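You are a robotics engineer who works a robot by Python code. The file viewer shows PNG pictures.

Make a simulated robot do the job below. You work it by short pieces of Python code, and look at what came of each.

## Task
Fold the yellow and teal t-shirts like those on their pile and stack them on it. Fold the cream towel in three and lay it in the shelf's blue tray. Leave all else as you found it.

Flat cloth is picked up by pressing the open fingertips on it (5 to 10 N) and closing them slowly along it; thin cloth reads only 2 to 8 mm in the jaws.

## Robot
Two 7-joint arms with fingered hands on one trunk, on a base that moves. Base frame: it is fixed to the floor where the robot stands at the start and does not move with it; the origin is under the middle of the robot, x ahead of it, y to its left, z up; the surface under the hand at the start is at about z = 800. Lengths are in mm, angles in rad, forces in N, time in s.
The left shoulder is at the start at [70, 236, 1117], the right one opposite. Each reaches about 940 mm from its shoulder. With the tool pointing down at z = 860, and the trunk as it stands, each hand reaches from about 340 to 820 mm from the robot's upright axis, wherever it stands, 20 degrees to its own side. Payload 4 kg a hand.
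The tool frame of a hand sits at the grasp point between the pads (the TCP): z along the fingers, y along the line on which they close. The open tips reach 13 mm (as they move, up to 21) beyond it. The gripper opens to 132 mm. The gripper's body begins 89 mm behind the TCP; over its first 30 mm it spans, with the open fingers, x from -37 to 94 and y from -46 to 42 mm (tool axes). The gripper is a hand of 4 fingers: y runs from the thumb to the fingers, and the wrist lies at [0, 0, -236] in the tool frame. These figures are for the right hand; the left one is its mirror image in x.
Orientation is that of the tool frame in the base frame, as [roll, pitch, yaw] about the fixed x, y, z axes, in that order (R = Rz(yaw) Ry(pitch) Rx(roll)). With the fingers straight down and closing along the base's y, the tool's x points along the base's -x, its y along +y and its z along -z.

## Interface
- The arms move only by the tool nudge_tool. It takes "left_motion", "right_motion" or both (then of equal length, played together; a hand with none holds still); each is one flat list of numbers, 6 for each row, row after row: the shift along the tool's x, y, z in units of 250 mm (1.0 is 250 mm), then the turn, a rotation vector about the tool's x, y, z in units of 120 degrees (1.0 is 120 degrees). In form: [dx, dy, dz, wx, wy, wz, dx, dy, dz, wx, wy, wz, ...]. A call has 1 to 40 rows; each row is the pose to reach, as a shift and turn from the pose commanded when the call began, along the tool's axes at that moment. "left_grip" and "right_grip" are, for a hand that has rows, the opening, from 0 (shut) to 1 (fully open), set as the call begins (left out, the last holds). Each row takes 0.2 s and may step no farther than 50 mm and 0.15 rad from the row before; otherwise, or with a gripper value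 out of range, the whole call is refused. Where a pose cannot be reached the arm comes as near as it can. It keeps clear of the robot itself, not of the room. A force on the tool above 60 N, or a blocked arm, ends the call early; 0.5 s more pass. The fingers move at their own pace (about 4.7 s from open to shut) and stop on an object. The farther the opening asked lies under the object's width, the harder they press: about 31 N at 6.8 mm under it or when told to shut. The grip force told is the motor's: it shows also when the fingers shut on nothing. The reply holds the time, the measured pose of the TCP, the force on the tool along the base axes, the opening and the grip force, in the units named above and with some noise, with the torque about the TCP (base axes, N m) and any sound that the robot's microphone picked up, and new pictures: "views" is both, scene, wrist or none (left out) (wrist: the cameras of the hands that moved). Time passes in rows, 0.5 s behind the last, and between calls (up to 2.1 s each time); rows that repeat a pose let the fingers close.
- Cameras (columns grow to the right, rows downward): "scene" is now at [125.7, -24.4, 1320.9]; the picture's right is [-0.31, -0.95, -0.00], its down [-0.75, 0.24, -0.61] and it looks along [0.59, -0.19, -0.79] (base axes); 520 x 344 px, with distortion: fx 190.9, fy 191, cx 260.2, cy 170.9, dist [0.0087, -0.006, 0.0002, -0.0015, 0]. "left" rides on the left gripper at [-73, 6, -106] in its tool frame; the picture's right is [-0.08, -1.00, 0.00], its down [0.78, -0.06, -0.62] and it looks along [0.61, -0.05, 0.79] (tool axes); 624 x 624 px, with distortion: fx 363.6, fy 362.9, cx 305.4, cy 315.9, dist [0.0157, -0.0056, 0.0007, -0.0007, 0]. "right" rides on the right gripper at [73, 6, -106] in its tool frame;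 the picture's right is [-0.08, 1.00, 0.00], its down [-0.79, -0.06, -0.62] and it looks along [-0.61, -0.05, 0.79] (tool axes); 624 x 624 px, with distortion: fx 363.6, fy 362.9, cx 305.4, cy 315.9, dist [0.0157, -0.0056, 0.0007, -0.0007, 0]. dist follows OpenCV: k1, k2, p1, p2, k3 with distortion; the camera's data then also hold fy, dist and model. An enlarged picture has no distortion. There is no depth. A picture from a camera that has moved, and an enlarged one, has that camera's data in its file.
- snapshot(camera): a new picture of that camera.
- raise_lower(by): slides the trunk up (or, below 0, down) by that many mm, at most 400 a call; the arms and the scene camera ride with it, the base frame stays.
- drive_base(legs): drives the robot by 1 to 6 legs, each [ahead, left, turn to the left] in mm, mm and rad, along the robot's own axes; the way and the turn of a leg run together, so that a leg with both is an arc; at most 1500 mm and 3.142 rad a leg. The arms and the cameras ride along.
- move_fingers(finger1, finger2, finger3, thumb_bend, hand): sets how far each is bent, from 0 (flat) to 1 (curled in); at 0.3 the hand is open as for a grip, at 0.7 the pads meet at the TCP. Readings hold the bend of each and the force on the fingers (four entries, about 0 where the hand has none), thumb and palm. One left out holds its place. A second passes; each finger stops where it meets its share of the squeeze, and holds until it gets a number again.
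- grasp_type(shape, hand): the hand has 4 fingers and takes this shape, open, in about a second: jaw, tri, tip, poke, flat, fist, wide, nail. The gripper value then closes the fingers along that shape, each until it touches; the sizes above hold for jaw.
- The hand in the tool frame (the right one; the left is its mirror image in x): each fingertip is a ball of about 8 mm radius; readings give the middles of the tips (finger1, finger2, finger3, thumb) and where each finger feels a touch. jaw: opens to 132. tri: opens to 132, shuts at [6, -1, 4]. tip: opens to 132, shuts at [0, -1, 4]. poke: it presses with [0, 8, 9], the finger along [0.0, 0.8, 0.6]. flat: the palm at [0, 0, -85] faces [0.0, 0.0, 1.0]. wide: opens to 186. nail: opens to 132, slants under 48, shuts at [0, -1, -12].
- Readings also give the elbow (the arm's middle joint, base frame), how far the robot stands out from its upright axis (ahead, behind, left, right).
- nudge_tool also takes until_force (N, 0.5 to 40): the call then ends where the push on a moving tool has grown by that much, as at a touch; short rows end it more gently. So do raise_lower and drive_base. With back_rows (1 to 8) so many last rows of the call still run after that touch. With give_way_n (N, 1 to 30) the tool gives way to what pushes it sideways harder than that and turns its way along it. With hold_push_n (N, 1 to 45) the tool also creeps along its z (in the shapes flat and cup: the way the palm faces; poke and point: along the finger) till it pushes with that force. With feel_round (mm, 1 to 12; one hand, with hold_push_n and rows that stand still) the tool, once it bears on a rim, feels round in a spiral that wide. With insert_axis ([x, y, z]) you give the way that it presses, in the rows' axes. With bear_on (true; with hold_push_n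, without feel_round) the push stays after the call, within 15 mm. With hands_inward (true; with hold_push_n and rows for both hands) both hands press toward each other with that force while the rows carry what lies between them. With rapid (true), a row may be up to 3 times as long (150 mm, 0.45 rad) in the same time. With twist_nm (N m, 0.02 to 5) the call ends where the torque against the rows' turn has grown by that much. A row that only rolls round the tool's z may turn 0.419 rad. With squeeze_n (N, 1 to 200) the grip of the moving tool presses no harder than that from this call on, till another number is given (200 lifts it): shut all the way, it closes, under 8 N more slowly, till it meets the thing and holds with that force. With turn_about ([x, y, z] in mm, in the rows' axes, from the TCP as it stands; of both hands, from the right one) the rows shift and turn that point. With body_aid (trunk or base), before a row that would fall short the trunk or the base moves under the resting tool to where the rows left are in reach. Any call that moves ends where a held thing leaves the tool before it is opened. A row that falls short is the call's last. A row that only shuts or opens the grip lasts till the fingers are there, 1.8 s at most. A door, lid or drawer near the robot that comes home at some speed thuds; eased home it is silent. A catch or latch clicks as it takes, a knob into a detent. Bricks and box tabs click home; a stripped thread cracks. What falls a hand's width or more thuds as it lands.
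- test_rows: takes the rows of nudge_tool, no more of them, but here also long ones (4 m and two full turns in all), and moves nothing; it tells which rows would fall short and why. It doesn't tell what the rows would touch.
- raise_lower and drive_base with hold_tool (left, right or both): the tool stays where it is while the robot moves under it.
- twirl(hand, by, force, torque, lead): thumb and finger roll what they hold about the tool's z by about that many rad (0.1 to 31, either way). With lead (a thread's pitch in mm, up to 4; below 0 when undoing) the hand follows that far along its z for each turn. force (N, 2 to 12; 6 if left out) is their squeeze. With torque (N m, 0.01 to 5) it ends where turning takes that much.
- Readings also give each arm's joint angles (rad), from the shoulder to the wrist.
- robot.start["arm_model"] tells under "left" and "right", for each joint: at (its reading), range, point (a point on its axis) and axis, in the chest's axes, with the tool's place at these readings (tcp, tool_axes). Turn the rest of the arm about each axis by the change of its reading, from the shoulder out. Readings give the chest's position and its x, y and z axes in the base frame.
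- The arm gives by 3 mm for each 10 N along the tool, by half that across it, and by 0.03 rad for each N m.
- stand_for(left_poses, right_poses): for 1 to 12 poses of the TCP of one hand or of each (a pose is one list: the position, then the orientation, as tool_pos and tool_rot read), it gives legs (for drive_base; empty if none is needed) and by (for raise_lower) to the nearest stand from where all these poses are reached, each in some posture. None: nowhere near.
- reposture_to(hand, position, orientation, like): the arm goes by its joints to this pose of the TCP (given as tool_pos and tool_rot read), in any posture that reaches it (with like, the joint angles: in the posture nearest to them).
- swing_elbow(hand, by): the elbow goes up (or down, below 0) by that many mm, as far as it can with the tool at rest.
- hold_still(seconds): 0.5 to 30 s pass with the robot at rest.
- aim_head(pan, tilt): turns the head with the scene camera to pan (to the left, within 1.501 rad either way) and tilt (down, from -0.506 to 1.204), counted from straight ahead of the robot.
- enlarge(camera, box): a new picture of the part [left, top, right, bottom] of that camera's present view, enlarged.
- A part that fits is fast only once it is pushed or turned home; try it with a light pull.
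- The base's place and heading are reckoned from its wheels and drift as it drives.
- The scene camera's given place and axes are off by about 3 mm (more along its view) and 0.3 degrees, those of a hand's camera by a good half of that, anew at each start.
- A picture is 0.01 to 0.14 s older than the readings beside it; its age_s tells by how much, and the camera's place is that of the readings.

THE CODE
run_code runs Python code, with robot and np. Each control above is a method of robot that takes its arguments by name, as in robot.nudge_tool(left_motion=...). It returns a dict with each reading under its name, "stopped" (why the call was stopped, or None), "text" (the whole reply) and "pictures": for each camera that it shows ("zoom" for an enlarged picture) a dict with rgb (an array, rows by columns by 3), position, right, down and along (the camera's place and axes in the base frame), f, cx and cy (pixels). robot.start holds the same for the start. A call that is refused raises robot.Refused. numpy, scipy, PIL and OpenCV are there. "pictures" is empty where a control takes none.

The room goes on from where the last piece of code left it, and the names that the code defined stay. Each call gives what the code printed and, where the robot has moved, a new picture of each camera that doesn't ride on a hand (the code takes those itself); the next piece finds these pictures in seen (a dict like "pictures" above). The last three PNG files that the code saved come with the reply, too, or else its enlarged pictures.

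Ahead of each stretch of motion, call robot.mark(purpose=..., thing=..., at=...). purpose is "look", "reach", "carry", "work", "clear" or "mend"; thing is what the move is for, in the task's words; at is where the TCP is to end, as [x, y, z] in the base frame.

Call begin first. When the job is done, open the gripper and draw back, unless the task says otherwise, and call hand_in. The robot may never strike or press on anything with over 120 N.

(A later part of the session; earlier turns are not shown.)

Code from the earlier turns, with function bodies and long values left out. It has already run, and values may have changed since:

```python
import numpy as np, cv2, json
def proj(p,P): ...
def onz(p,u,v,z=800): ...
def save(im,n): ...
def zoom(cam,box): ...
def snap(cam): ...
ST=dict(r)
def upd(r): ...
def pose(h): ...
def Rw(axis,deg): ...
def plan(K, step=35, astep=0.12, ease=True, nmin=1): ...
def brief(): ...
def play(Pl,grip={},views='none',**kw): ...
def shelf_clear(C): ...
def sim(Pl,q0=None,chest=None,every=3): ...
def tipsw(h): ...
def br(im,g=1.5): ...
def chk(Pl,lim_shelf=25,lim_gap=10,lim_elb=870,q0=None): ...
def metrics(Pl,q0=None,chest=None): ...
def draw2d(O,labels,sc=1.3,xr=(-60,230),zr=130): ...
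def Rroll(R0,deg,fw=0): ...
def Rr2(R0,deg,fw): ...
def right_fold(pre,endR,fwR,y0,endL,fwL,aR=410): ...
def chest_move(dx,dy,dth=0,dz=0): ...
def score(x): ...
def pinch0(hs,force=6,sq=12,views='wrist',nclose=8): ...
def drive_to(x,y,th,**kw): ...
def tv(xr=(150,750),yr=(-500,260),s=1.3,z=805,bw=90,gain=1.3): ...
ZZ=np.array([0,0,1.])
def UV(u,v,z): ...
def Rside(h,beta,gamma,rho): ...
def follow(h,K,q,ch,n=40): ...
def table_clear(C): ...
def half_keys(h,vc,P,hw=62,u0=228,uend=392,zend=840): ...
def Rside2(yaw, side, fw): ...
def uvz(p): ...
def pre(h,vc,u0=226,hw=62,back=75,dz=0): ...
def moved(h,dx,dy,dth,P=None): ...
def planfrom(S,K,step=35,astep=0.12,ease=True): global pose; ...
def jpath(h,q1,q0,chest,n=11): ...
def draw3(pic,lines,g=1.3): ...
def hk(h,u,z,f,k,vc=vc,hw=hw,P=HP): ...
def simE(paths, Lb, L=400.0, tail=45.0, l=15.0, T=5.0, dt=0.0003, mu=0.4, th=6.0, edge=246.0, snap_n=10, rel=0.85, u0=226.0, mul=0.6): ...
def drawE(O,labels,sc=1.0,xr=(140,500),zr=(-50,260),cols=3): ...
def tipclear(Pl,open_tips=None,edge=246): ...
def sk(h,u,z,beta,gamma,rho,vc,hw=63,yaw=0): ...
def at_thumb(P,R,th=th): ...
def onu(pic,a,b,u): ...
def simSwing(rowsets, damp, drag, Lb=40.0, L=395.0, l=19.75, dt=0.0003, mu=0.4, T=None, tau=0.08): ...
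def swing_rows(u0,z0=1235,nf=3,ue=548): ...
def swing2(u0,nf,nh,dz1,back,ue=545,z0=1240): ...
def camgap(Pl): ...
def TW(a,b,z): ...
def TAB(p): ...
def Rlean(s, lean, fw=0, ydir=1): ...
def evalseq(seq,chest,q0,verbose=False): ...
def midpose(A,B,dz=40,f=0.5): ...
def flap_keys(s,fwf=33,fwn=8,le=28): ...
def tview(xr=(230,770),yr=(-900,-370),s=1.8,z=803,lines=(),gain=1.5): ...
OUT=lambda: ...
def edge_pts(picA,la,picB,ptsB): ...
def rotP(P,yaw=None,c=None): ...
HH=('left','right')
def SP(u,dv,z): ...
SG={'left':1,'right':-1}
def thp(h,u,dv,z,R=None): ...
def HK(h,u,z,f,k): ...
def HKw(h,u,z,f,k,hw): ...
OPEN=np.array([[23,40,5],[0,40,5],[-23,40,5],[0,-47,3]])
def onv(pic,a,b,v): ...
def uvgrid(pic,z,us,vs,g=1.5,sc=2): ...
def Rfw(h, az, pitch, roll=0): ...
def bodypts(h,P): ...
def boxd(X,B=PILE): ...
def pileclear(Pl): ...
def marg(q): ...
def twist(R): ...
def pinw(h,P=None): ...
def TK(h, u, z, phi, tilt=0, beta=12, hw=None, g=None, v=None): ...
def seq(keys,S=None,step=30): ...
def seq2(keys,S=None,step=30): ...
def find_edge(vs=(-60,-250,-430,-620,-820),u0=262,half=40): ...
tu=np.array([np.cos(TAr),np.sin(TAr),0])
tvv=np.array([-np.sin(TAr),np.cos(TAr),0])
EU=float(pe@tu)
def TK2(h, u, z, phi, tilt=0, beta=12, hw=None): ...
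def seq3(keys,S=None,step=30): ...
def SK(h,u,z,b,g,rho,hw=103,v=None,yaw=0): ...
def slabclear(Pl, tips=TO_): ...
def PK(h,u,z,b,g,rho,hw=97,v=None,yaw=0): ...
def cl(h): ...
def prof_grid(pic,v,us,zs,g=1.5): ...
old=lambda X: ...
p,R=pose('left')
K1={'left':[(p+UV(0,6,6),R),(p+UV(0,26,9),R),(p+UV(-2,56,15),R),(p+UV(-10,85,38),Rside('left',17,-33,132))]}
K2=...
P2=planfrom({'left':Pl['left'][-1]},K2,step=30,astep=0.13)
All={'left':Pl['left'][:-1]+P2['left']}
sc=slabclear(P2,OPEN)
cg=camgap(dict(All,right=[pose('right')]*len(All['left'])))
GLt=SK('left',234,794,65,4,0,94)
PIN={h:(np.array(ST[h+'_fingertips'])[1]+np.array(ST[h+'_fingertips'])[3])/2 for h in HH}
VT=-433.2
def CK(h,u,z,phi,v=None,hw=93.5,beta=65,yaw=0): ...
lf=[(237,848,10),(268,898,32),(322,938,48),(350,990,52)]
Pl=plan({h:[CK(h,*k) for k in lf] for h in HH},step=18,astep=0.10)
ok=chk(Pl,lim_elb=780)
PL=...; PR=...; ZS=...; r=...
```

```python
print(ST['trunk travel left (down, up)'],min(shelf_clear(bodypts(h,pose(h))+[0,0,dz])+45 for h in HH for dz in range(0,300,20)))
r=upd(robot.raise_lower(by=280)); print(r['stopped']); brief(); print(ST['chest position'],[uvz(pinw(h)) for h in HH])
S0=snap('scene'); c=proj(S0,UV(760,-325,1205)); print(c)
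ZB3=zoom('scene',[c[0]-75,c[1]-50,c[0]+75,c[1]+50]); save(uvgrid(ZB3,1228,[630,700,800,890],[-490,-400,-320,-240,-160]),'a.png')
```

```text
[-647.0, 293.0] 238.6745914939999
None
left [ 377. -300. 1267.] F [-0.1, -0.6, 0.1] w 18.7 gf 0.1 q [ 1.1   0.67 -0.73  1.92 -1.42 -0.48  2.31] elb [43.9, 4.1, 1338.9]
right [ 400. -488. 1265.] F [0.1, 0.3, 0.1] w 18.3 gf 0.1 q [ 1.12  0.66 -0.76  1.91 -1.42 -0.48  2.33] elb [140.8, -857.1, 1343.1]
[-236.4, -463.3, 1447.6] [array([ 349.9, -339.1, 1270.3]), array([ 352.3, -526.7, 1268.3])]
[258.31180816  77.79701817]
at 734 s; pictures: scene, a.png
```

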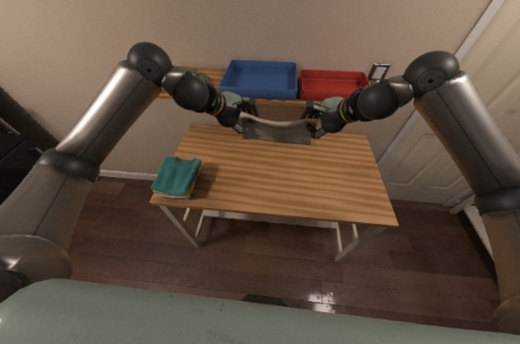

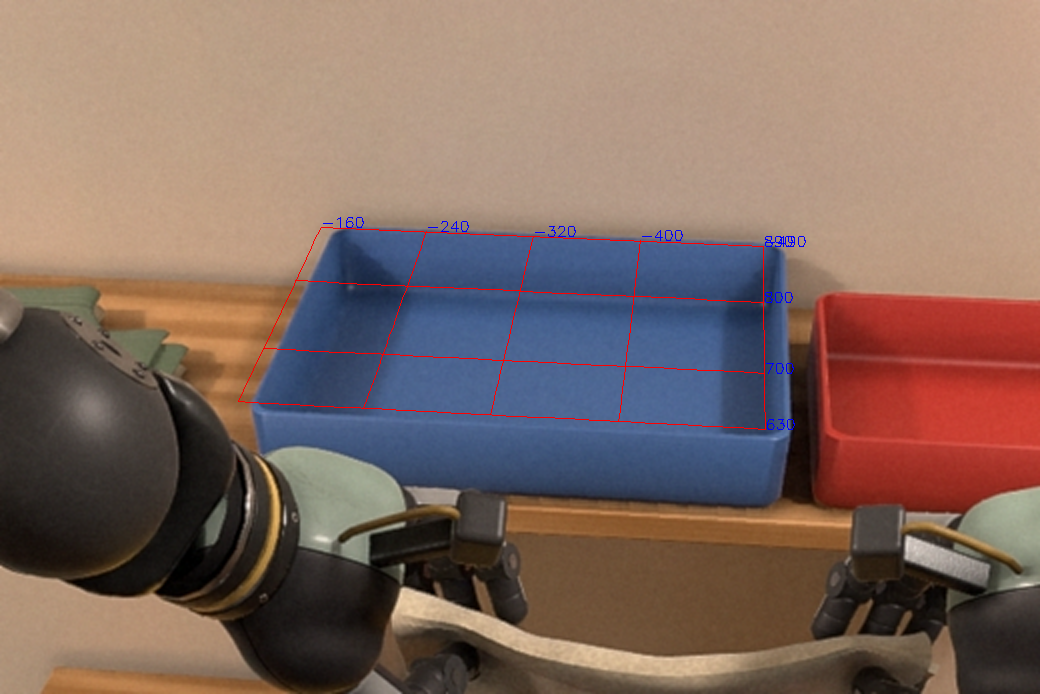

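```python
print('rim',[uvz(onz(ZB3,a/2,b/2,1228)) for a,b in [(252,406),(790,432),(333,230),(786,246),(520,420)]])
print('front bottom',uvz(onz(ZB3,600/2,499/2,1178)),uvz(onz(ZB3,760/2,506/2,1178)),'shelf edge',uvz(onz(ZB3,700/2,516/2,1178)),'floor back',uvz(onz(ZB3,352/2,288/2,1181)),uvz(onz(ZB3,600/2,298/2,1181)))
TR=dict(u0=624,u1=888,v0=-505,v1=-168,rim=1229,floor=1182); VTR=-336.5
KN=np.array([[0,-50,-42],[0,-30,-18],[0,-40,-85]]+[[x,y,z] for x in(-23,0,23) for y,z in((38,-15),(55,-45),(40,-85))],float)
def trayd(X):
    u,v,z=X@tu,X@tvv,X[:,2]; dz=np.maximum(0,z-TR['rim'])
    du=np.maximum(0,np.maximum(TR['u0']-u,u-TR['u1'])); dv=np.maximum(0,np.maximum(TR['v0']-v,v-TR['v1']))
    walls=[np.sqrt((u-TR[k])**2+dv**2+dz**2) for k in('u0','u1')]+[np.sqrt((v-TR[k])**2+du**2+dz**2) for k in('v0','v1')]
    return np.min(walls,0)-2, np.where((du==0)&(dv==0),z-TR['floor'],999)
def trayclear(Pl):
    o={}
    for h,L in Pl.items():
        s_=1 if h=='right' else -1
        B=np.vstack([[[s_*x,y,z] for x in(52,94) for y in(-12,24) for z in(-92,-122)],[[x,y,z] for x in np.linspace(-40,40,5) for y in(-46,42) for z in(-89,-110,-138)]])
        res=[]
        for T,r_ in((np.array(ST[h+'_fingertips']),8),(KN,11),(B,0)):
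            w=[trayd(T@R.T+p) for p,R in L]; res.append((round(float(min(a.min() for a,b in w)-r_)),round(float(min(b.min() for a,b in w)-r_))))
        o[h]=res
    return o
bx,by,bh=ST['robot x, y, heading']
up=plan({h:[CK(h,365,1368,42)] for h in HH},step=25); m,q=metrics(up); print(m,{h:np.round(q[h],2) for h in q})
layT=[(700,1368,40),(800,1350,40),(822,1305,42),(800,1278,45),(765,1252,48),(738,1226,50),(728,1211,50)]
for ub in (-30,-60):
    B=UV(ub,-340,0); d=(B[0]-bx,B[1]-by); ch=chest_move(*d); S={h:moved(h,*d,0,up[h][-1]) for h in HH}
    P5=planfrom(S,{h:[CK(h,*k,v=VTR) for k in layT] for h in HH},step=22); m,q5=metrics(P5,q,ch); print(ub,uvz(S['left'][0]),m,np.round(q5['left'],2),trayclear(P5)); 
sim(P5,q,ch,every=4)
```

```text
rim [array([ 625.6, -169.6, 1228. ]), array([ 628.2, -505.2, 1228. ]), array([ 885.6, -169.8, 1228. ]), array([ 892.1, -506.8, 1228. ]), array([ 625.7, -339. , 1228. ])]
front bottom [ 625.  -390.7 1178. ] [ 627.2 -493.6 1178. ] shelf edge [ 611.8 -455.5 1178. ] floor back [ 898.2 -176.7 1181. ] [ 900.8 -370.9 1181. ]
{'gap': 175, 'shelf': 283, 'elb': 1342, 'err': 0} {'left': array([ 1.27,  0.67, -0.74,  1.94, -1.42, -0.48,  2.32]), 'right': array([ 1.27,  0.67, -0.74,  1.94, -1.42, -0.48,  2.33])}
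-30 [ 617.9 -241.  1364. ] {'gap': 175, 'shelf': -10, 'elb': 1329, 'err': 0} [ 1.11  0.54 -0.85  1.42 -1.08 -0.45  1.83] {'left': [(45, 13), (8, 8), (-2, 45)], 'right': [(45, 14), (8, 8), (-2, 45)]}
-60 [ 587.9 -241.  1364. ] {'gap': 175, 'shelf': -10, 'elb': 1339, 'err': 0} [ 1.16  0.48 -0.87  1.26 -1.05 -0.42  1.74] {'left': [(45, 13), (8, 8), (-2, 45)], 'right': [(45, 14), (8, 8), (-2, 45)]}
0 gap 175 | l err 0 shelf 153 elb [ 280.  126. 1384.] q [ 1.3  0.7 -0.7  1.9 -1.4 -0.5  2.3] | r err 0 shelf 151 elb [ 373. -734. 1386.] q [ 1.3  0.7 -0.7  1.9 -1.4 -0.5  2.3]
4 gap 175 | l err 0 shelf 136 elb [ 302.   98. 1388.] q [ 1.3  0.6 -0.8  1.6 -1.2 -0.5  2. ] | r err 0 shelf 136 elb [ 388. -703. 1389.] q [ 1.3  0.6 -0.8  1.6 -1.2 -0.5  2. ]
8 gap 175 | l err 0 shelf 127 elb [ 331.   56. 1408.] q [ 1.4  0.4 -0.8  1.1 -1.1 -0.4  1.7] | r err 0 shelf 127 elb [ 408. -656. 1409.] q [ 1.4  0.4 -0.9  1.1 -1.1 -0.4  1.7]
12 gap 175 | l err 0 shelf 68 elb [ 348.   18. 1409.] q [ 1.4  0.3 -0.9  0.8 -1.  -0.3  1.5] | r err 0 shelf 68 elb [ 416. -615. 1409.] q [ 1.4  0.3 -0.9  0.8 -1.  -0.3  1.5]
16 gap 175 | l err 0 shelf 20 elb [ 321.   57. 1361.] q [ 1.2  0.4 -0.9  1.1 -1.1 -0.4  1.7] | r err 0 shelf 19 elb [ 398. -659. 1362.] q [ 1.2  0.4 -0.9  1.2 -1.1 -0.4  1.7]
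19 gap 175 | l err 0 shelf -10 elb [ 306.   70. 1339.] q [ 1.2  0.5 -0.9  1.3 -1.1 -0.4  1.7] | r err 0 shelf -10 elb [ 386. -675. 1340.] q [ 1.2  0.5 -0.9  1.3 -1.  -0.4  1.7]
at 734 s; pictures: none, as the robot has not moved
```

```python
TR['floor']=1183; TR['u0']=626; TR['v1']=-169; TR['v0']=-506; VTR=-337.5
for u in (740,755):
  for phi in (55,62,68):
    for beta in (65,75):
        E={'left':[CK('left',u,1210,phi,v=VTR,beta=beta)]}
        W={'left':[CK('left',u-du,1210+dz,phi,v=VTR,beta=beta) for du,dz in((0,0),(15,5),(30,16),(42,35))]}
        print(u,phi,beta,trayclear(E)['left'],'out',trayclear(W)['left'],'cam',camgap({h:[CK(h,u,1210,phi,v=VTR,beta=beta)] for h in HH}))
```

```text
740 55 65 [(45, 12), (23, 10), (2, 50)] out [(45, 12), (1, 10), (2, 50)] cam 96
740 55 75 [(43, 12), (23, 11), (17, 60)] out [(43, 12), (0, 11), (17, 60)] cam 54
740 62 65 [(45, 13), (32, 15), (12, 60)] out [(45, 13), (3, 15), (12, 60)] cam 96
740 62 75 [(43, 14), (31, 16), (26, 71)] out [(43, 14), (3, 16), (26, 71)] cam 54
740 68 65 [(45, 11), (32, 19), (20, 68)] out [(45, 11), (8, 19), (20, 68)] cam 96
740 68 75 [(43, 15), (32, 20), (33, 79)] out [(43, 15), (8, 20), (33, 79)] cam 54
755 55 65 [(45, 12), (29, 10), (2, 50)] out [(45, 12), (11, 10), (2, 50)] cam 96
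755 55 75 [(43, 12), (35, 11), (17, 60)] out [(43, 12), (11, 11), (17, 60)] cam 54
755 62 65 [(45, 13), (34, 15), (12, 60)] out [(45, 13), (17, 15), (12, 60)] cam 96
755 62 75 [(43, 14), (35, 16), (26, 71)] out [(43, 14), (17, 16), (26, 71)] cam 54
755 68 65 [(45, 11), (32, 19), (20, 68)] out [(45, 11), (21, 19), (20, 68)] cam 96
755 68 75 [(43, 15), (35, 20), (33, 79)] out [(43, 15), (21, 20), (33, 79)] cam 54
at 734 s; pictures: none, as the robot has not moved
```

```python
up=plan({h:[CK(h,362,1378,43,v=VT-1.5)] for h in HH},step=25); ok=chk(up)
if ok:
    r=play(up)
    if not r['stopped']:
        B=UV(-35,-340.5,0); r=drive_to(B[0],B[1],ST['robot x, y, heading'][2]); brief(); print([uvz(pinw(h)) for h in HH],[ST[h+'_bend'] for h in HH])
        PR=snap('right'); save(br(PR['rgb'],1.5),'c.png'); PL=snap('left'); save(br(PL['rgb'],1.3),'b.png')
        S0=snap('scene'); c=proj(S0,UV(740,-337,1215))
        ZB3=zoom('scene',[c[0]-90,c[1]-60,c[0]+90,c[1]+60]); save(uvgrid(ZB3,1228,[626,700,800,888],[-506,-400,-337,-240,-169]),'a.png')
```

```text
n 7 {'gap': 175, 'shelf': 283, 'elb': 1343, 'err': 0} OK 
drive [253.77  97.35   0.  ] None [0.8, -335.1, 0.111] []
left [ 632. -174. 1375.] F [-0.3, -0.7, 0.4] w 18.7 gf 0.0 q [ 1.5   0.77 -1.01  1.96 -1.29 -0.35  2.43] elb [286.9, 154.9, 1444.0]
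right [ 651. -361. 1375.] F [-0.4, 0.3, -0.4] w 18.3 gf 0.1 q [ 1.5   0.78 -1.02  1.98 -1.26 -0.35  2.43] elb [382.8, -760.9, 1444.1]
[array([ 616. , -241.1, 1378.8]), array([ 614.9, -427. , 1378.8])] [[0.63, 0.65, 0.63, 0.72], [0.64, 0.65, 0.64, 0.72]]
at 740 s; pictures: scene, c.png, b.png, a.png
```

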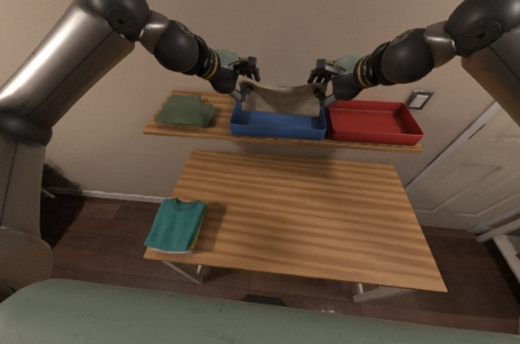

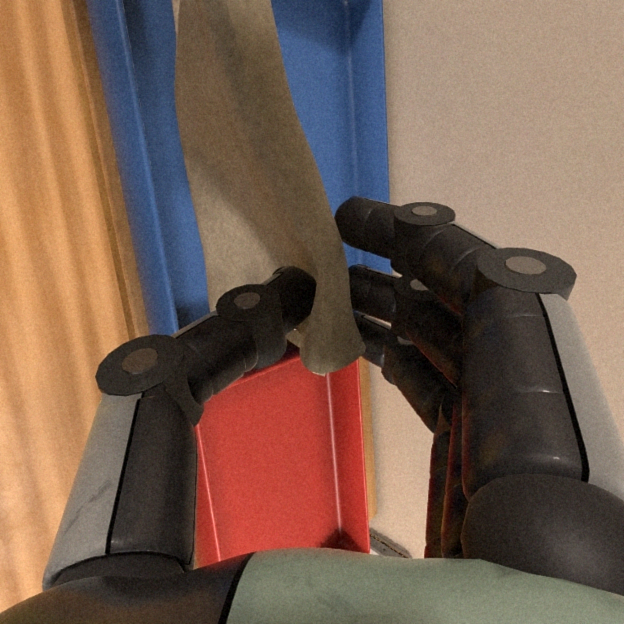

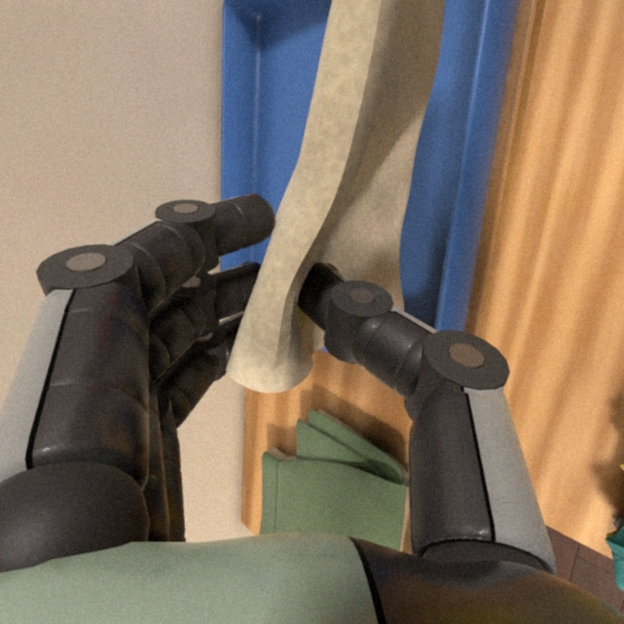

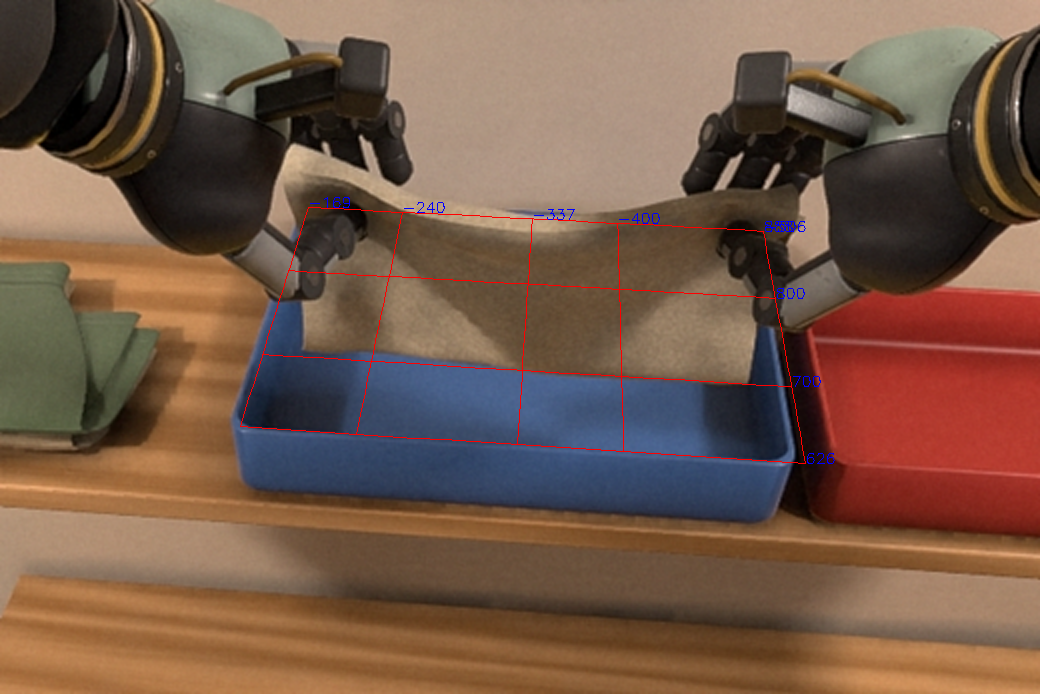

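```python
print('rim',[uvz(onz(ZB3,a/2,b/2,1228)) for a,b in [(233,422),(796,456),(520,445),(270,303),(780,335)]])
print('front rim tri',[uvz(p) for p in edge_pts(ZB3,[(150,215.5),(380,230)],PL,[(490,10),(462,200),(445,320)])],[uvz(p) for p in edge_pts(ZB3,[(150,215.5),(380,230)],PR,[(118,10),(148,200),(170,320)])])
print('back rim',uvz(onz(PL,222,100,1228)),uvz(onz(PR,386,100,1228)),'floor line',[uvz(onu(PL,256,100,u)) for u in (878,884)],[uvz(onu(PR,350,100,u)) for u in (878,884)])
TR.update(v0=-501,v1=-164); VTR=-333.5
layT=[(720,1378,43,66),(815,1358,44,68),(845,1322,45,69),(822,1279,49,70),(789,1247,56,71),(768,1226,61,72)]
P5=plan({h:[CK(h,u,z,phi,v=VTR,beta=b) for (u,z,phi,b) in layT] for h in HH},step=20,astep=0.10); ok=chk(P5,lim_shelf=-40); tc=trayclear(P5); print(tc,camgap(P5)); sim(P5,every=5)
```

```text
rim [array([ 629.9, -163.8, 1228. ]), array([ 632.3, -501.1, 1228. ]), array([ 625.9, -338.5, 1228. ]), array([ 759., -163., 1228.]), array([ 756.2, -504.5, 1228. ])]
front rim tri [array([ 620.9, -387.1, 1232.2]), array([ 618.6, -285.9, 1233.8]), array([ 616.4, -210.1, 1235.3])] [array([ 619.9, -278.9, 1232.7]), array([ 618.5, -380.6, 1234.1]), array([ 620.8, -457.6, 1232.4])]
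back rim [ 898.5 -391.3 1228. ] [ 899.6 -272.3 1228. ] floor line [array([ 878. , -395.8, 1198.2]), array([ 884. , -398.1, 1193.7])] [array([ 878. , -267.1, 1195.8]), array([ 884. , -264.8, 1191.3])]
n 21 {'gap': 154, 'shelf': 19, 'elb': 1430, 'err': 0} OK 
{'left': [(45, 30), (40, 31), (35, 82)], 'right': [(42, 30), (38, 30), (35, 82)]} 66
0 gap 173 | l err 0 shelf 158 elb [ 295.  152. 1442.] q [ 1.5  0.8 -1.   1.9 -1.3 -0.3  2.4] | r err 0 shelf 156 elb [ 388. -755. 1443.] q [ 1.5  0.8 -1.   1.9 -1.2 -0.3  2.4]
5 gap 172 | l err 0 shelf 150 elb [ 327.  114. 1447.] q [ 1.5  0.6 -1.1  1.5 -1.2 -0.3  2.1] | r err 0 shelf 150 elb [ 415. -708. 1450.] q [ 1.5  0.6 -1.1  1.5 -1.1 -0.3  2.1]
10 gap 166 | l err 0 shelf 132 elb [ 365.   48. 1465.] q [ 1.6  0.4 -1.2  1.  -1.  -0.2  1.8] | r err 0 shelf 131 elb [ 438. -635. 1466.] q [ 1.6  0.4 -1.2  1.  -1.  -0.2  1.8]
15 gap 160 | l err 0 shelf 59 elb [ 373.   30. 1440.] q [ 1.5  0.3 -1.2  0.9 -1.  -0.2  1.8] | r err 0 shelf 59 elb [ 442. -615. 1442.] q [ 1.5  0.3 -1.2  0.9 -1.  -0.2  1.8]
20 gap 154 | l err 0 shelf 19 elb [ 373.   30. 1430.] q [ 1.5  0.3 -1.2  0.9 -1.2 -0.2  1.9] | r err 0 shelf 19 elb [ 442. -615. 1432.] q [ 1.5  0.3 -1.2  0.9 -1.2 -0.2  2. ]
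at 740 s; pictures: scene
```

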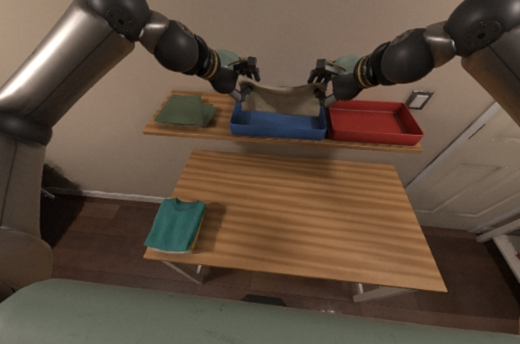

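```python
TR.update(rim=1234,floor=1187,u0=620,u1=888)
layT=[(720,1381,43,66),(815,1362,44,68),(843,1326,45,69),(820,1283,49,70),(787,1251,56,71),(766,1230,61,72)]
P5=plan({h:[CK(h,u,z,phi,v=VTR,beta=b) for (u,z,phi,b) in layT] for h in HH},step=20,astep=0.10); ok=chk(P5,lim_shelf=-40); tc=trayclear(P5); print(tc)
if ok and min(min(min(x) for x in v) for v in tc.values())>20:
    r=play(P5); brief(); print([uvz(pinw(h)) for h in HH])
    PR=snap('right'); save(br(PR['rgb'],1.5),'c.png'); PL=snap('left'); save(br(PL['rgb'],1.3),'b.png')
    S0=snap('scene'); c=proj(S0,UV(760,-333,1215))
    ZB3=zoom('scene',[c[0]-69,c[1]-46,c[0]+69,c[1]+46]); save(cv2.resize(br(ZB3['rgb'],1.6),None,fx=2,fy=2,interpolation=cv2.INTER_CUBIC),'a.png')
```

```text
n 21 {'gap': 154, 'shelf': 23, 'elb': 1432, 'err': 0} OK 
{'left': [(45, 30), (39, 31), (34, 82)], 'right': [(42, 30), (37, 30), (34, 82)]}
left [ 780. -157. 1228.] F [0.0, -0.5, 0.4] w 18.7 gf 0.1 q [ 1.48  0.36 -1.19  0.98 -1.21 -0.24  1.96] elb [367.0, 36.0, 1431.1]
right [ 800. -346. 1228.] F [0.0, 0.5, 0.3] w 18.3 gf 0.1 q [ 1.49  0.36 -1.19  0.97 -1.21 -0.24  1.96] elb [437.9, -621.1, 1431.9]
[array([ 766.1, -239.8, 1230. ]), array([ 765.7, -427.6, 1230.5])]
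at 745 s; pictures: scene, c.png, b.png, a.png
```

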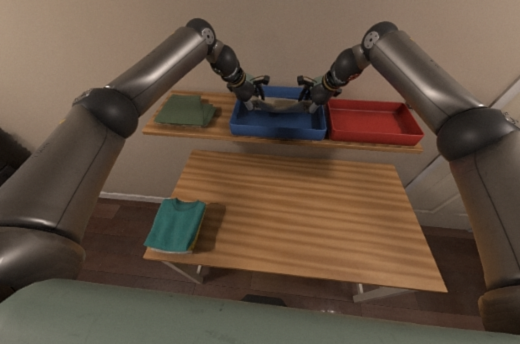

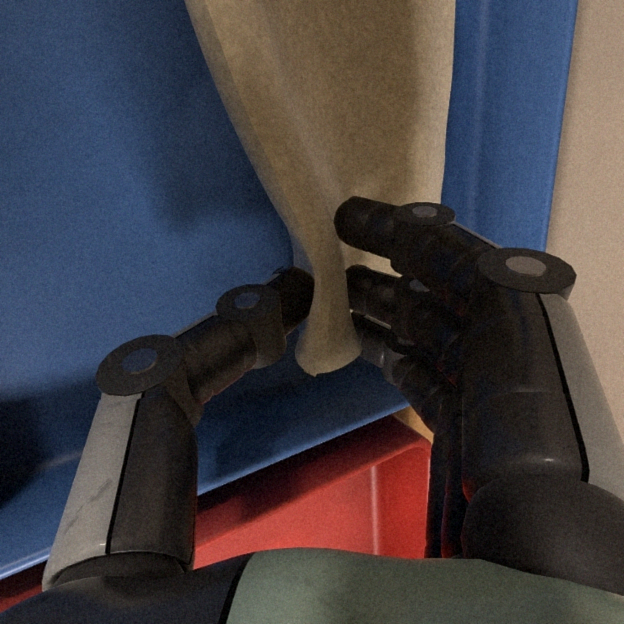

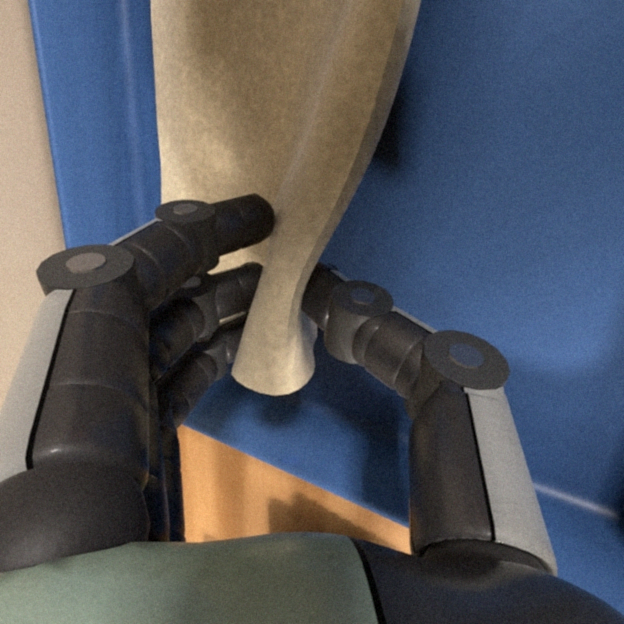

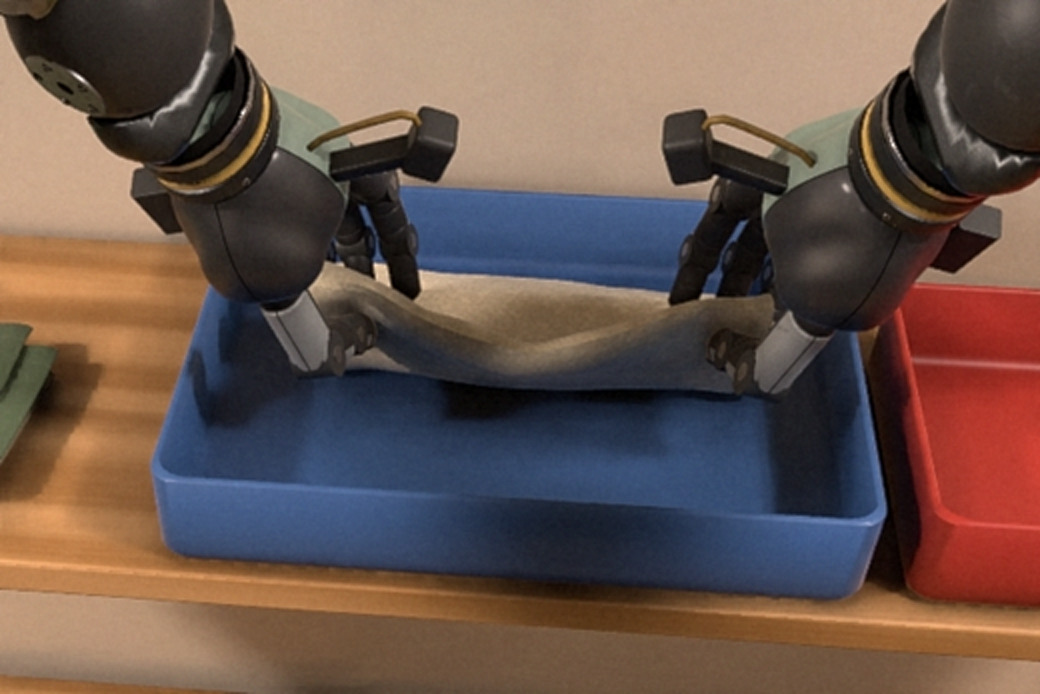

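```python
P6=plan({h:[CK(h,746,1211,61,v=VTR,beta=73,hw=94.5)] for h in HH},step=6); tc=trayclear(P6); print(tc,camgap(P6))
if min(min(min(x) for x in v) for v in tc.values())>=10:
    r=play(P6,until_force=3); brief(); print([uvz(pinw(h)) for h in HH])
    PR=snap('right'); save(br(PR['rgb'],1.6),'c.png'); PL=snap('left'); save(br(PL['rgb'],1.4),'b.png')
    ZB3=zoom('scene',[c[0]-69,c[1]-46,c[0]+69,c[1]+46]); save(cv2.resize(br(ZB3['rgb'],1.6),None,fx=2,fy=2,interpolation=cv2.INTER_CUBIC),'a.png')
```

```text
{'left': [(43, 10), (35, 12), (18, 64)], 'right': [(41, 11), (33, 11), (17, 64)]} 64
left [ 759. -159. 1210.] F [0.1, -0.4, 0.2] w 18.7 gf 0.1 q [ 1.44  0.4  -1.18  1.11 -1.22 -0.3   2.04] elb [358.8, 50.0, 1416.0]
right [ 780. -347. 1208.] F [0.1, 0.3, 0.3] w 18.3 gf 0.0 q [ 1.43  0.41 -1.18  1.12 -1.21 -0.3   2.04] elb [433.0, -640.1, 1413.1]
[array([ 745.4, -239.3, 1211.7]), array([ 746. , -427.2, 1210.5])]
at 747 s; pictures: scene, c.png, b.png, a.png
```

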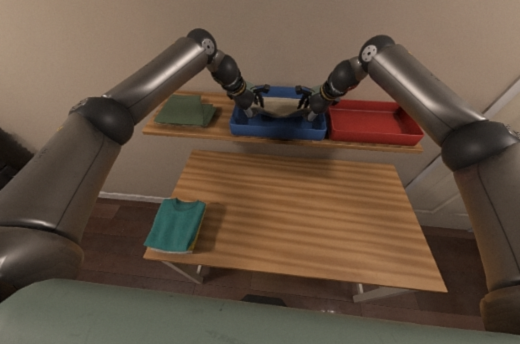

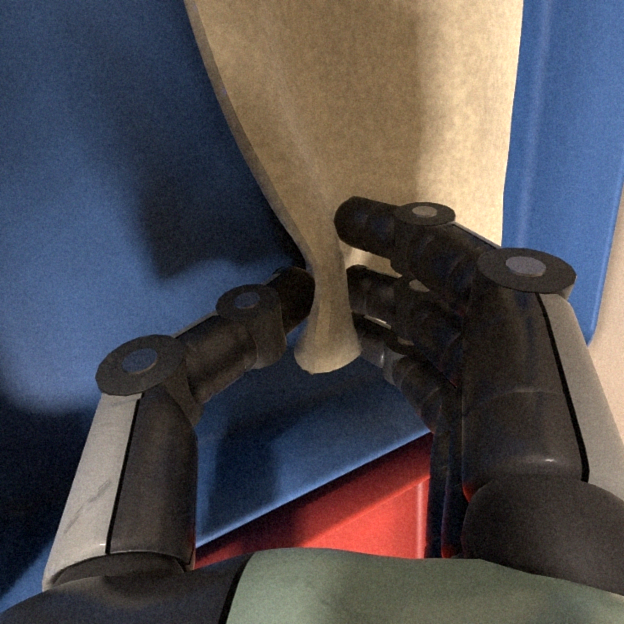

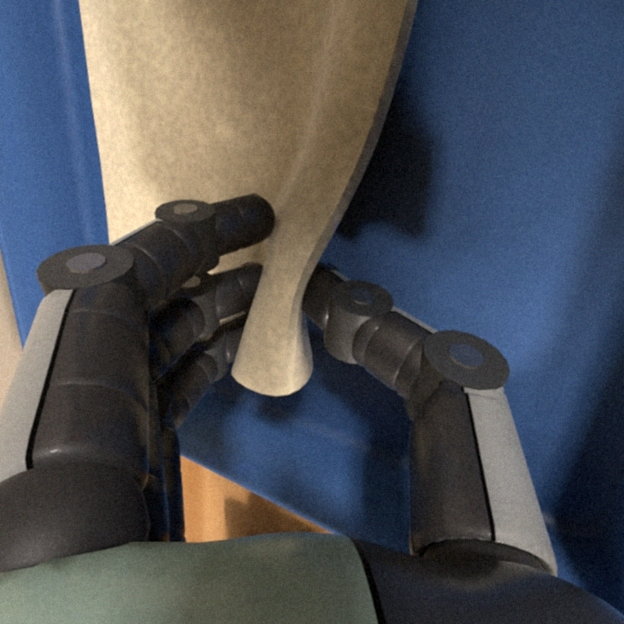

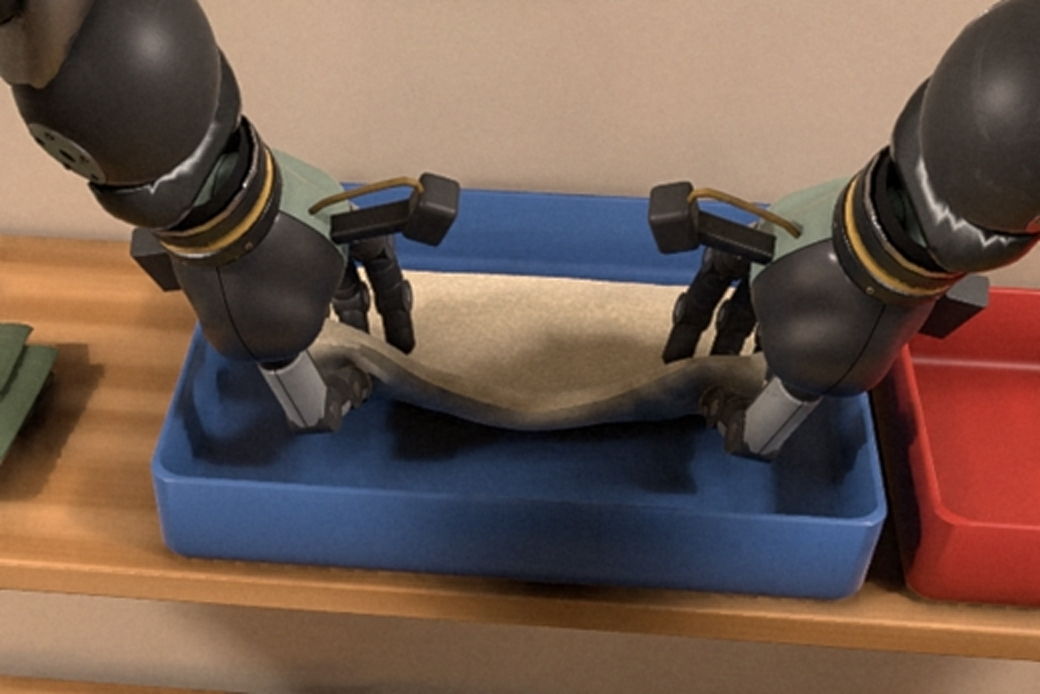

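```python
K={h:[(pose(h)[0]+UV(-du,0,dz),pose(h)[1]) for du,dz in((15,4),(30,16),(42,40),(55,85))] for h in HH}
P7=plan(K,step=12); tc=trayclear(P7); print(tc); ok=chk(P7,lim_shelf=-40)
if ok and min(min(min(x) for x in v) for v in tc.values())>=8:
    robot.mark(purpose='clear',thing='cream towel',at=[float(x) for x in K['left'][-1][0]])
    for h in HH: r=upd(robot.move_fingers(finger1=.55,finger2=.55,finger3=.55,thumb_bend=.67,hand=h)); print(r['stopped'],r[h+'_bend'])
    PR=snap('right'); save(br(PR['rgb'],1.6),'c.png'); PL=snap('left'); save(br(PL['rgb'],1.4),'b.png')
    ZB3=zoom('scene',[c[0]-69,c[1]-46,c[0]+69,c[1]+46]); save(cv2.resize(br(ZB3['rgb'],1.6),None,fx=2,fy=2,interpolation=cv2.INTER_CUBIC),'a.png'); brief()
```

```text
{'left': [(44, 12), (10, 13), (20, 66)], 'right': [(42, 11), (10, 12), (17, 64)]}
n 12 {'gap': 152, 'shelf': 4, 'elb': 1409, 'err': 0} OK 
None [0.56, 0.55, 0.56, 0.67]
None [0.56, 0.56, 0.56, 0.67]
left [ 759. -159. 1210.] F [-0.1, -0.4, 0.3] w 37.1 gf 0.0 q [ 1.44  0.4  -1.18  1.11 -1.22 -0.3   2.04] elb [360.1, 50.0, 1416.0]
right [ 780. -347. 1208.] F [0.1, 0.1, 0.3] w 36.7 gf 0.0 q [ 1.43  0.41 -1.18  1.12 -1.21 -0.3   2.04] elb [433.0, -640.1, 1413.1]
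at 749 s; pictures: scene, c.png, b.png, a.png
```

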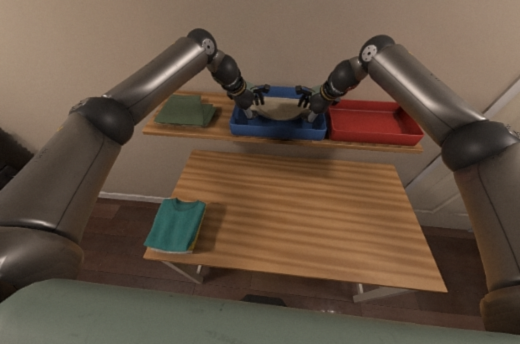

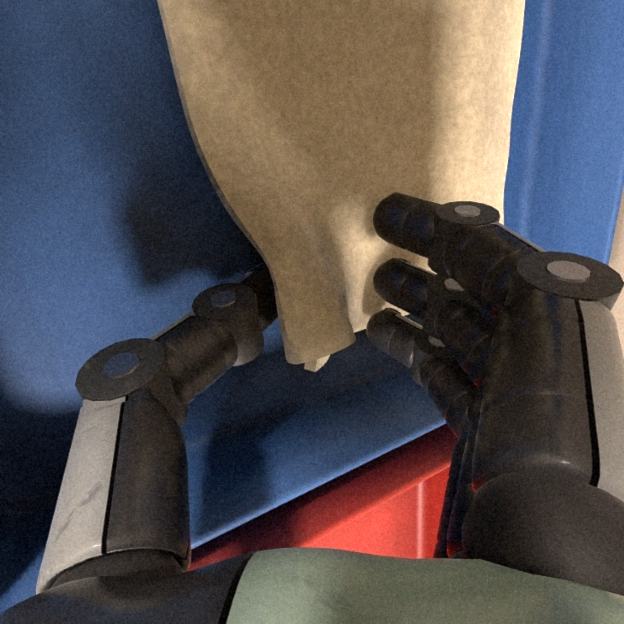

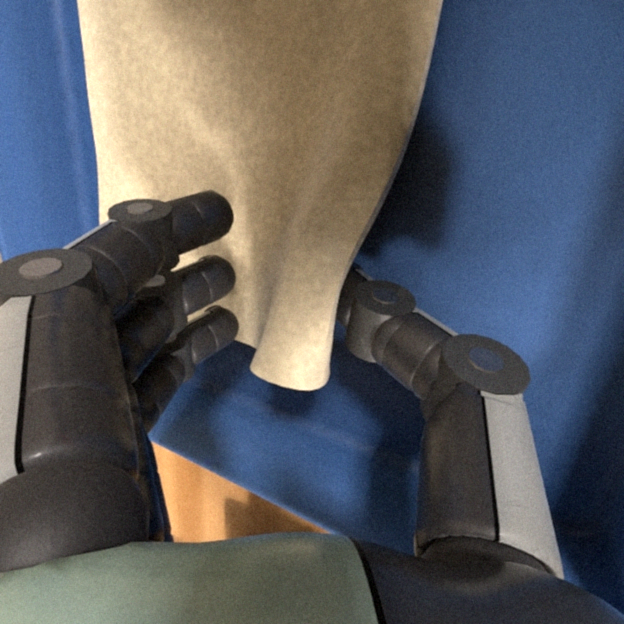

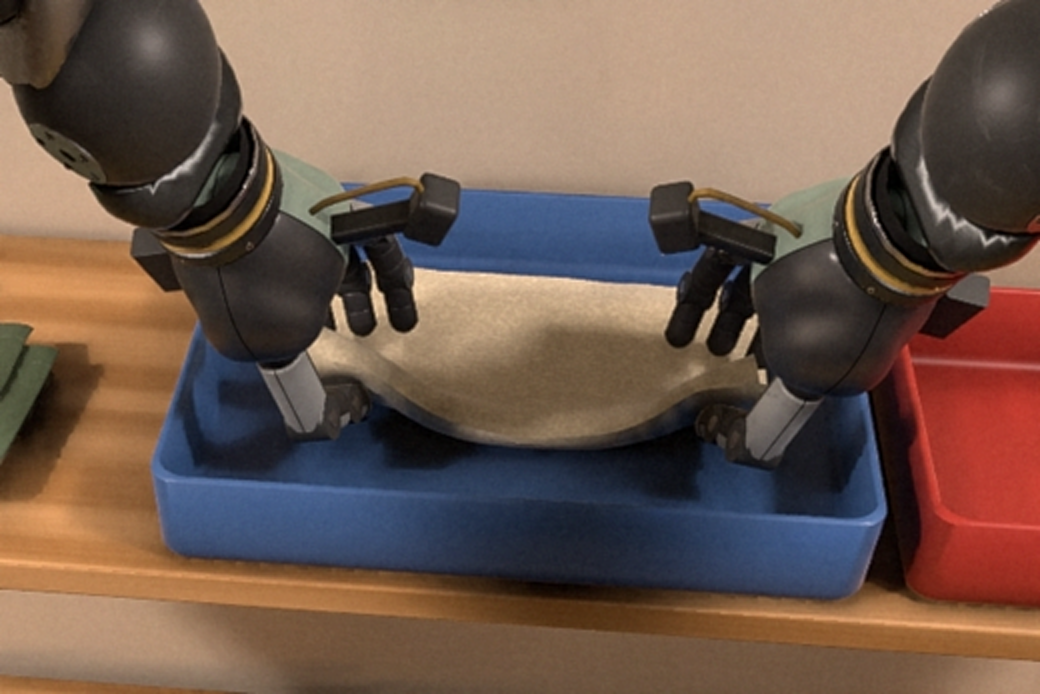

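```python
KN[0]=[0,-55,-40]
K={h:[(pose(h)[0]+UV(-du,0,dz),pose(h)[1]) for du,dz in((15,3),(28,13),(36,40),(50,90))] for h in HH}
P7=plan(K,step=11); tc=trayclear(P7); print(tc)
if min(min(min(x) for x in v) for v in tc.values())>=5:
    r=play(P7,until_force=4); brief()
    PR=snap('right'); save(br(PR['rgb'],1.6),'c.png'); PL=snap('left'); save(br(PL['rgb'],1.4),'b.png')
    ZB3=zoom('scene',[c[0]-69,c[1]-46,c[0]+69,c[1]+46]); save(cv2.resize(br(ZB3['rgb'],1.6),None,fx=2,fy=2,interpolation=cv2.INTER_CUBIC),'a.png')
```

```text
{'left': [(45, 6), (8, 13), (20, 66)], 'right': [(42, 3), (8, 11), (17, 63)]}
at 749 s; pictures: none, as the robot has not moved
```

```python
r=play(P7,until_force=4); brief()
PR=snap('right'); save(br(PR['rgb'],1.6),'c.png'); PL=snap('left'); save(br(PL['rgb'],1.4),'b.png')
ZB3=zoom('scene',[c[0]-69,c[1]-46,c[0]+69,c[1]+46]); save(cv2.resize(br(ZB3['rgb'],1.6),None,fx=2,fy=2,interpolation=cv2.INTER_CUBIC),'a.png')
```

```text
left [ 709. -164. 1300.] F [0.0, -0.3, 0.6] w 37.1 gf 0.1 q [ 1.7   0.52 -1.39  1.39 -1.28 -0.12  2.35] elb [340.1, 83.9, 1493.1]
right [ 730. -353. 1299.] F [-0.1, 0.2, 0.2] w 37.4 gf 0.1 q [ 1.66  0.52 -1.33  1.39 -1.3  -0.15  2.34] elb [422.9, -675.1, 1484.1]
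at 754 s; pictures: scene, c.png, b.png, a.png
```

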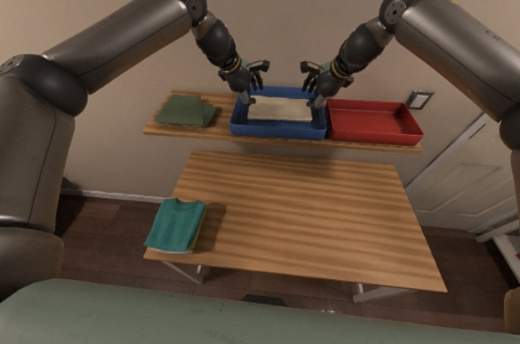

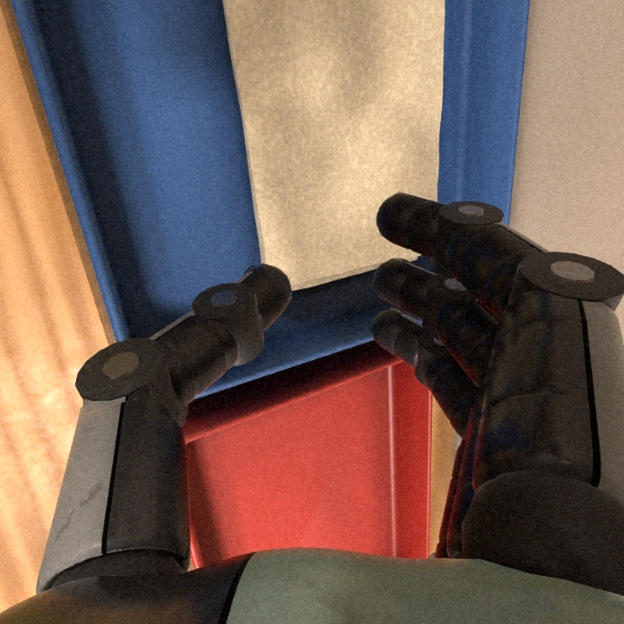

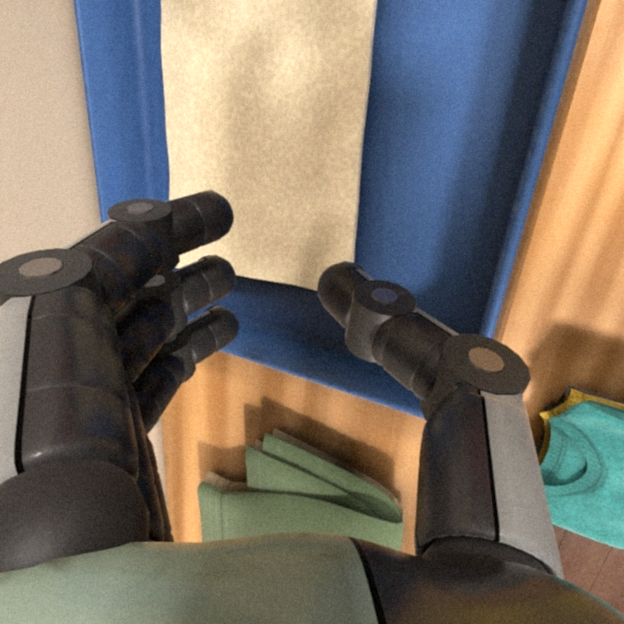

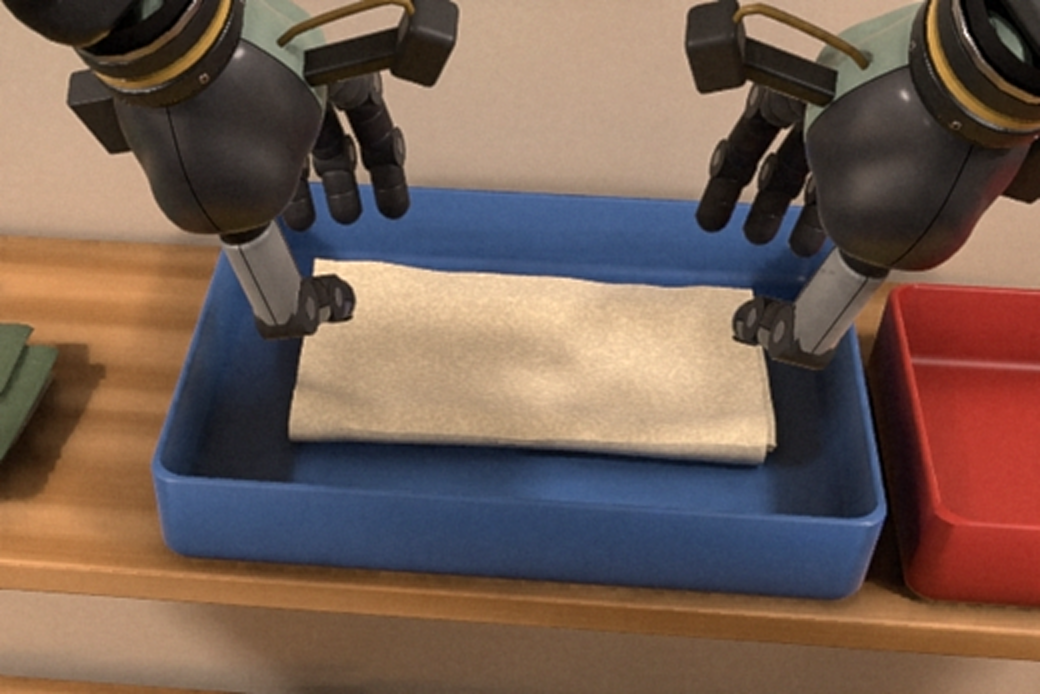

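```python
K={h:[CK(h,610,1335,52,v=VTR,beta=70,hw=125),CK(h,490,1330,42,v=VTR,beta=68,hw=190)] for h in HH}
P8=plan(K,step=30); ok=chk(P8,lim_shelf=10); print(trayclear(P8),camgap(P8)); sim(P8,every=4)
if ok:
    robot.mark(purpose='clear',thing='cream towel',at=[float(x) for x in K['left'][-1][0]])
    r=play(P8,grip={'left':1.0,'right':1.0}); brief()
    S0=snap('scene'); c=proj(S0,UV(760,-333,1200))
    ZB4=zoom('scene',[c[0]-66,c[1]-44,c[0]+66,c[1]+44]); save(cv2.resize(br(ZB4['rgb'],1.6),None,fx=2,fy=2,interpolation=cv2.INTER_CUBIC),'a.png')
    c=proj(S0,UV(385,65,860)); ZP4=zoom('scene',[c[0]-54,c[1]-36,c[0]+54,c[1]+36]); save(cv2.resize(br(ZP4['rgb'],1.6),None,fx=2,fy=2,interpolation=cv2.INTER_CUBIC),'b.png')
    save(cv2.resize(br(S0['rgb'],1.6),None,fx=2,fy=2,interpolation=cv2.INTER_CUBIC),'c.png')
```

```text
n 10 {'gap': 159, 'shelf': 101, 'elb': 1453, 'err': 0} OK 
{'left': [(69, 104), (64, 110), (114, 205)], 'right': [(67, 101), (63, 109), (112, 204)]} 71
0 gap 159 | l err 0 shelf 102 elb [ 336.   96. 1491.] q [ 1.7  0.6 -1.4  1.5 -1.3 -0.1  2.4] | r err 0 shelf 101 elb [ 422. -686. 1482.] q [ 1.7  0.6 -1.3  1.5 -1.3 -0.2  2.4]
4 gap 248 | l err 0 shelf 140 elb [ 254.  186. 1474.] q [ 1.6  0.9 -1.3  2.1 -1.2 -0.2  2.5] | r err 0 shelf 137 elb [ 361. -790. 1466.] q [ 1.6  0.9 -1.2  2.1 -1.3 -0.3  2.5]
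8 gap 352 | l err 0 shelf 192 elb [ 144.  241. 1459.] q [ 1.6  1.3 -1.2  2.4 -1.1 -0.3  2.5] | r err 0 shelf 187 elb [ 265. -868. 1454.] q [ 1.5  1.3 -1.1  2.4 -1.1 -0.3  2.5]
9 gap 359 | l err 0 shelf 197 elb [ 135.  244. 1457.] q [ 1.6  1.3 -1.2  2.5 -1.1 -0.3  2.5] | r err 0 shelf 191 elb [ 257. -872. 1453.] q [ 1.5  1.3 -1.1  2.5 -1.1 -0.3  2.5]
left [ 498.  -90. 1325.] F [0.0, -0.4, 0.4] w 131.8 gf 0.0 q [ 1.56  1.3  -1.19  2.46 -1.09 -0.27  2.52] elb [128.9, 242.9, 1456.8]
right [ 537. -470. 1325.] F [0.1, 0.3, 0.6] w 131.8 gf 0.1 q [ 1.57  1.29 -1.19  2.47 -1.1  -0.29  2.54] elb [254.0, -874.0, 1458.0]
at 756 s; pictures: scene, a.png, b.png, c.png
```

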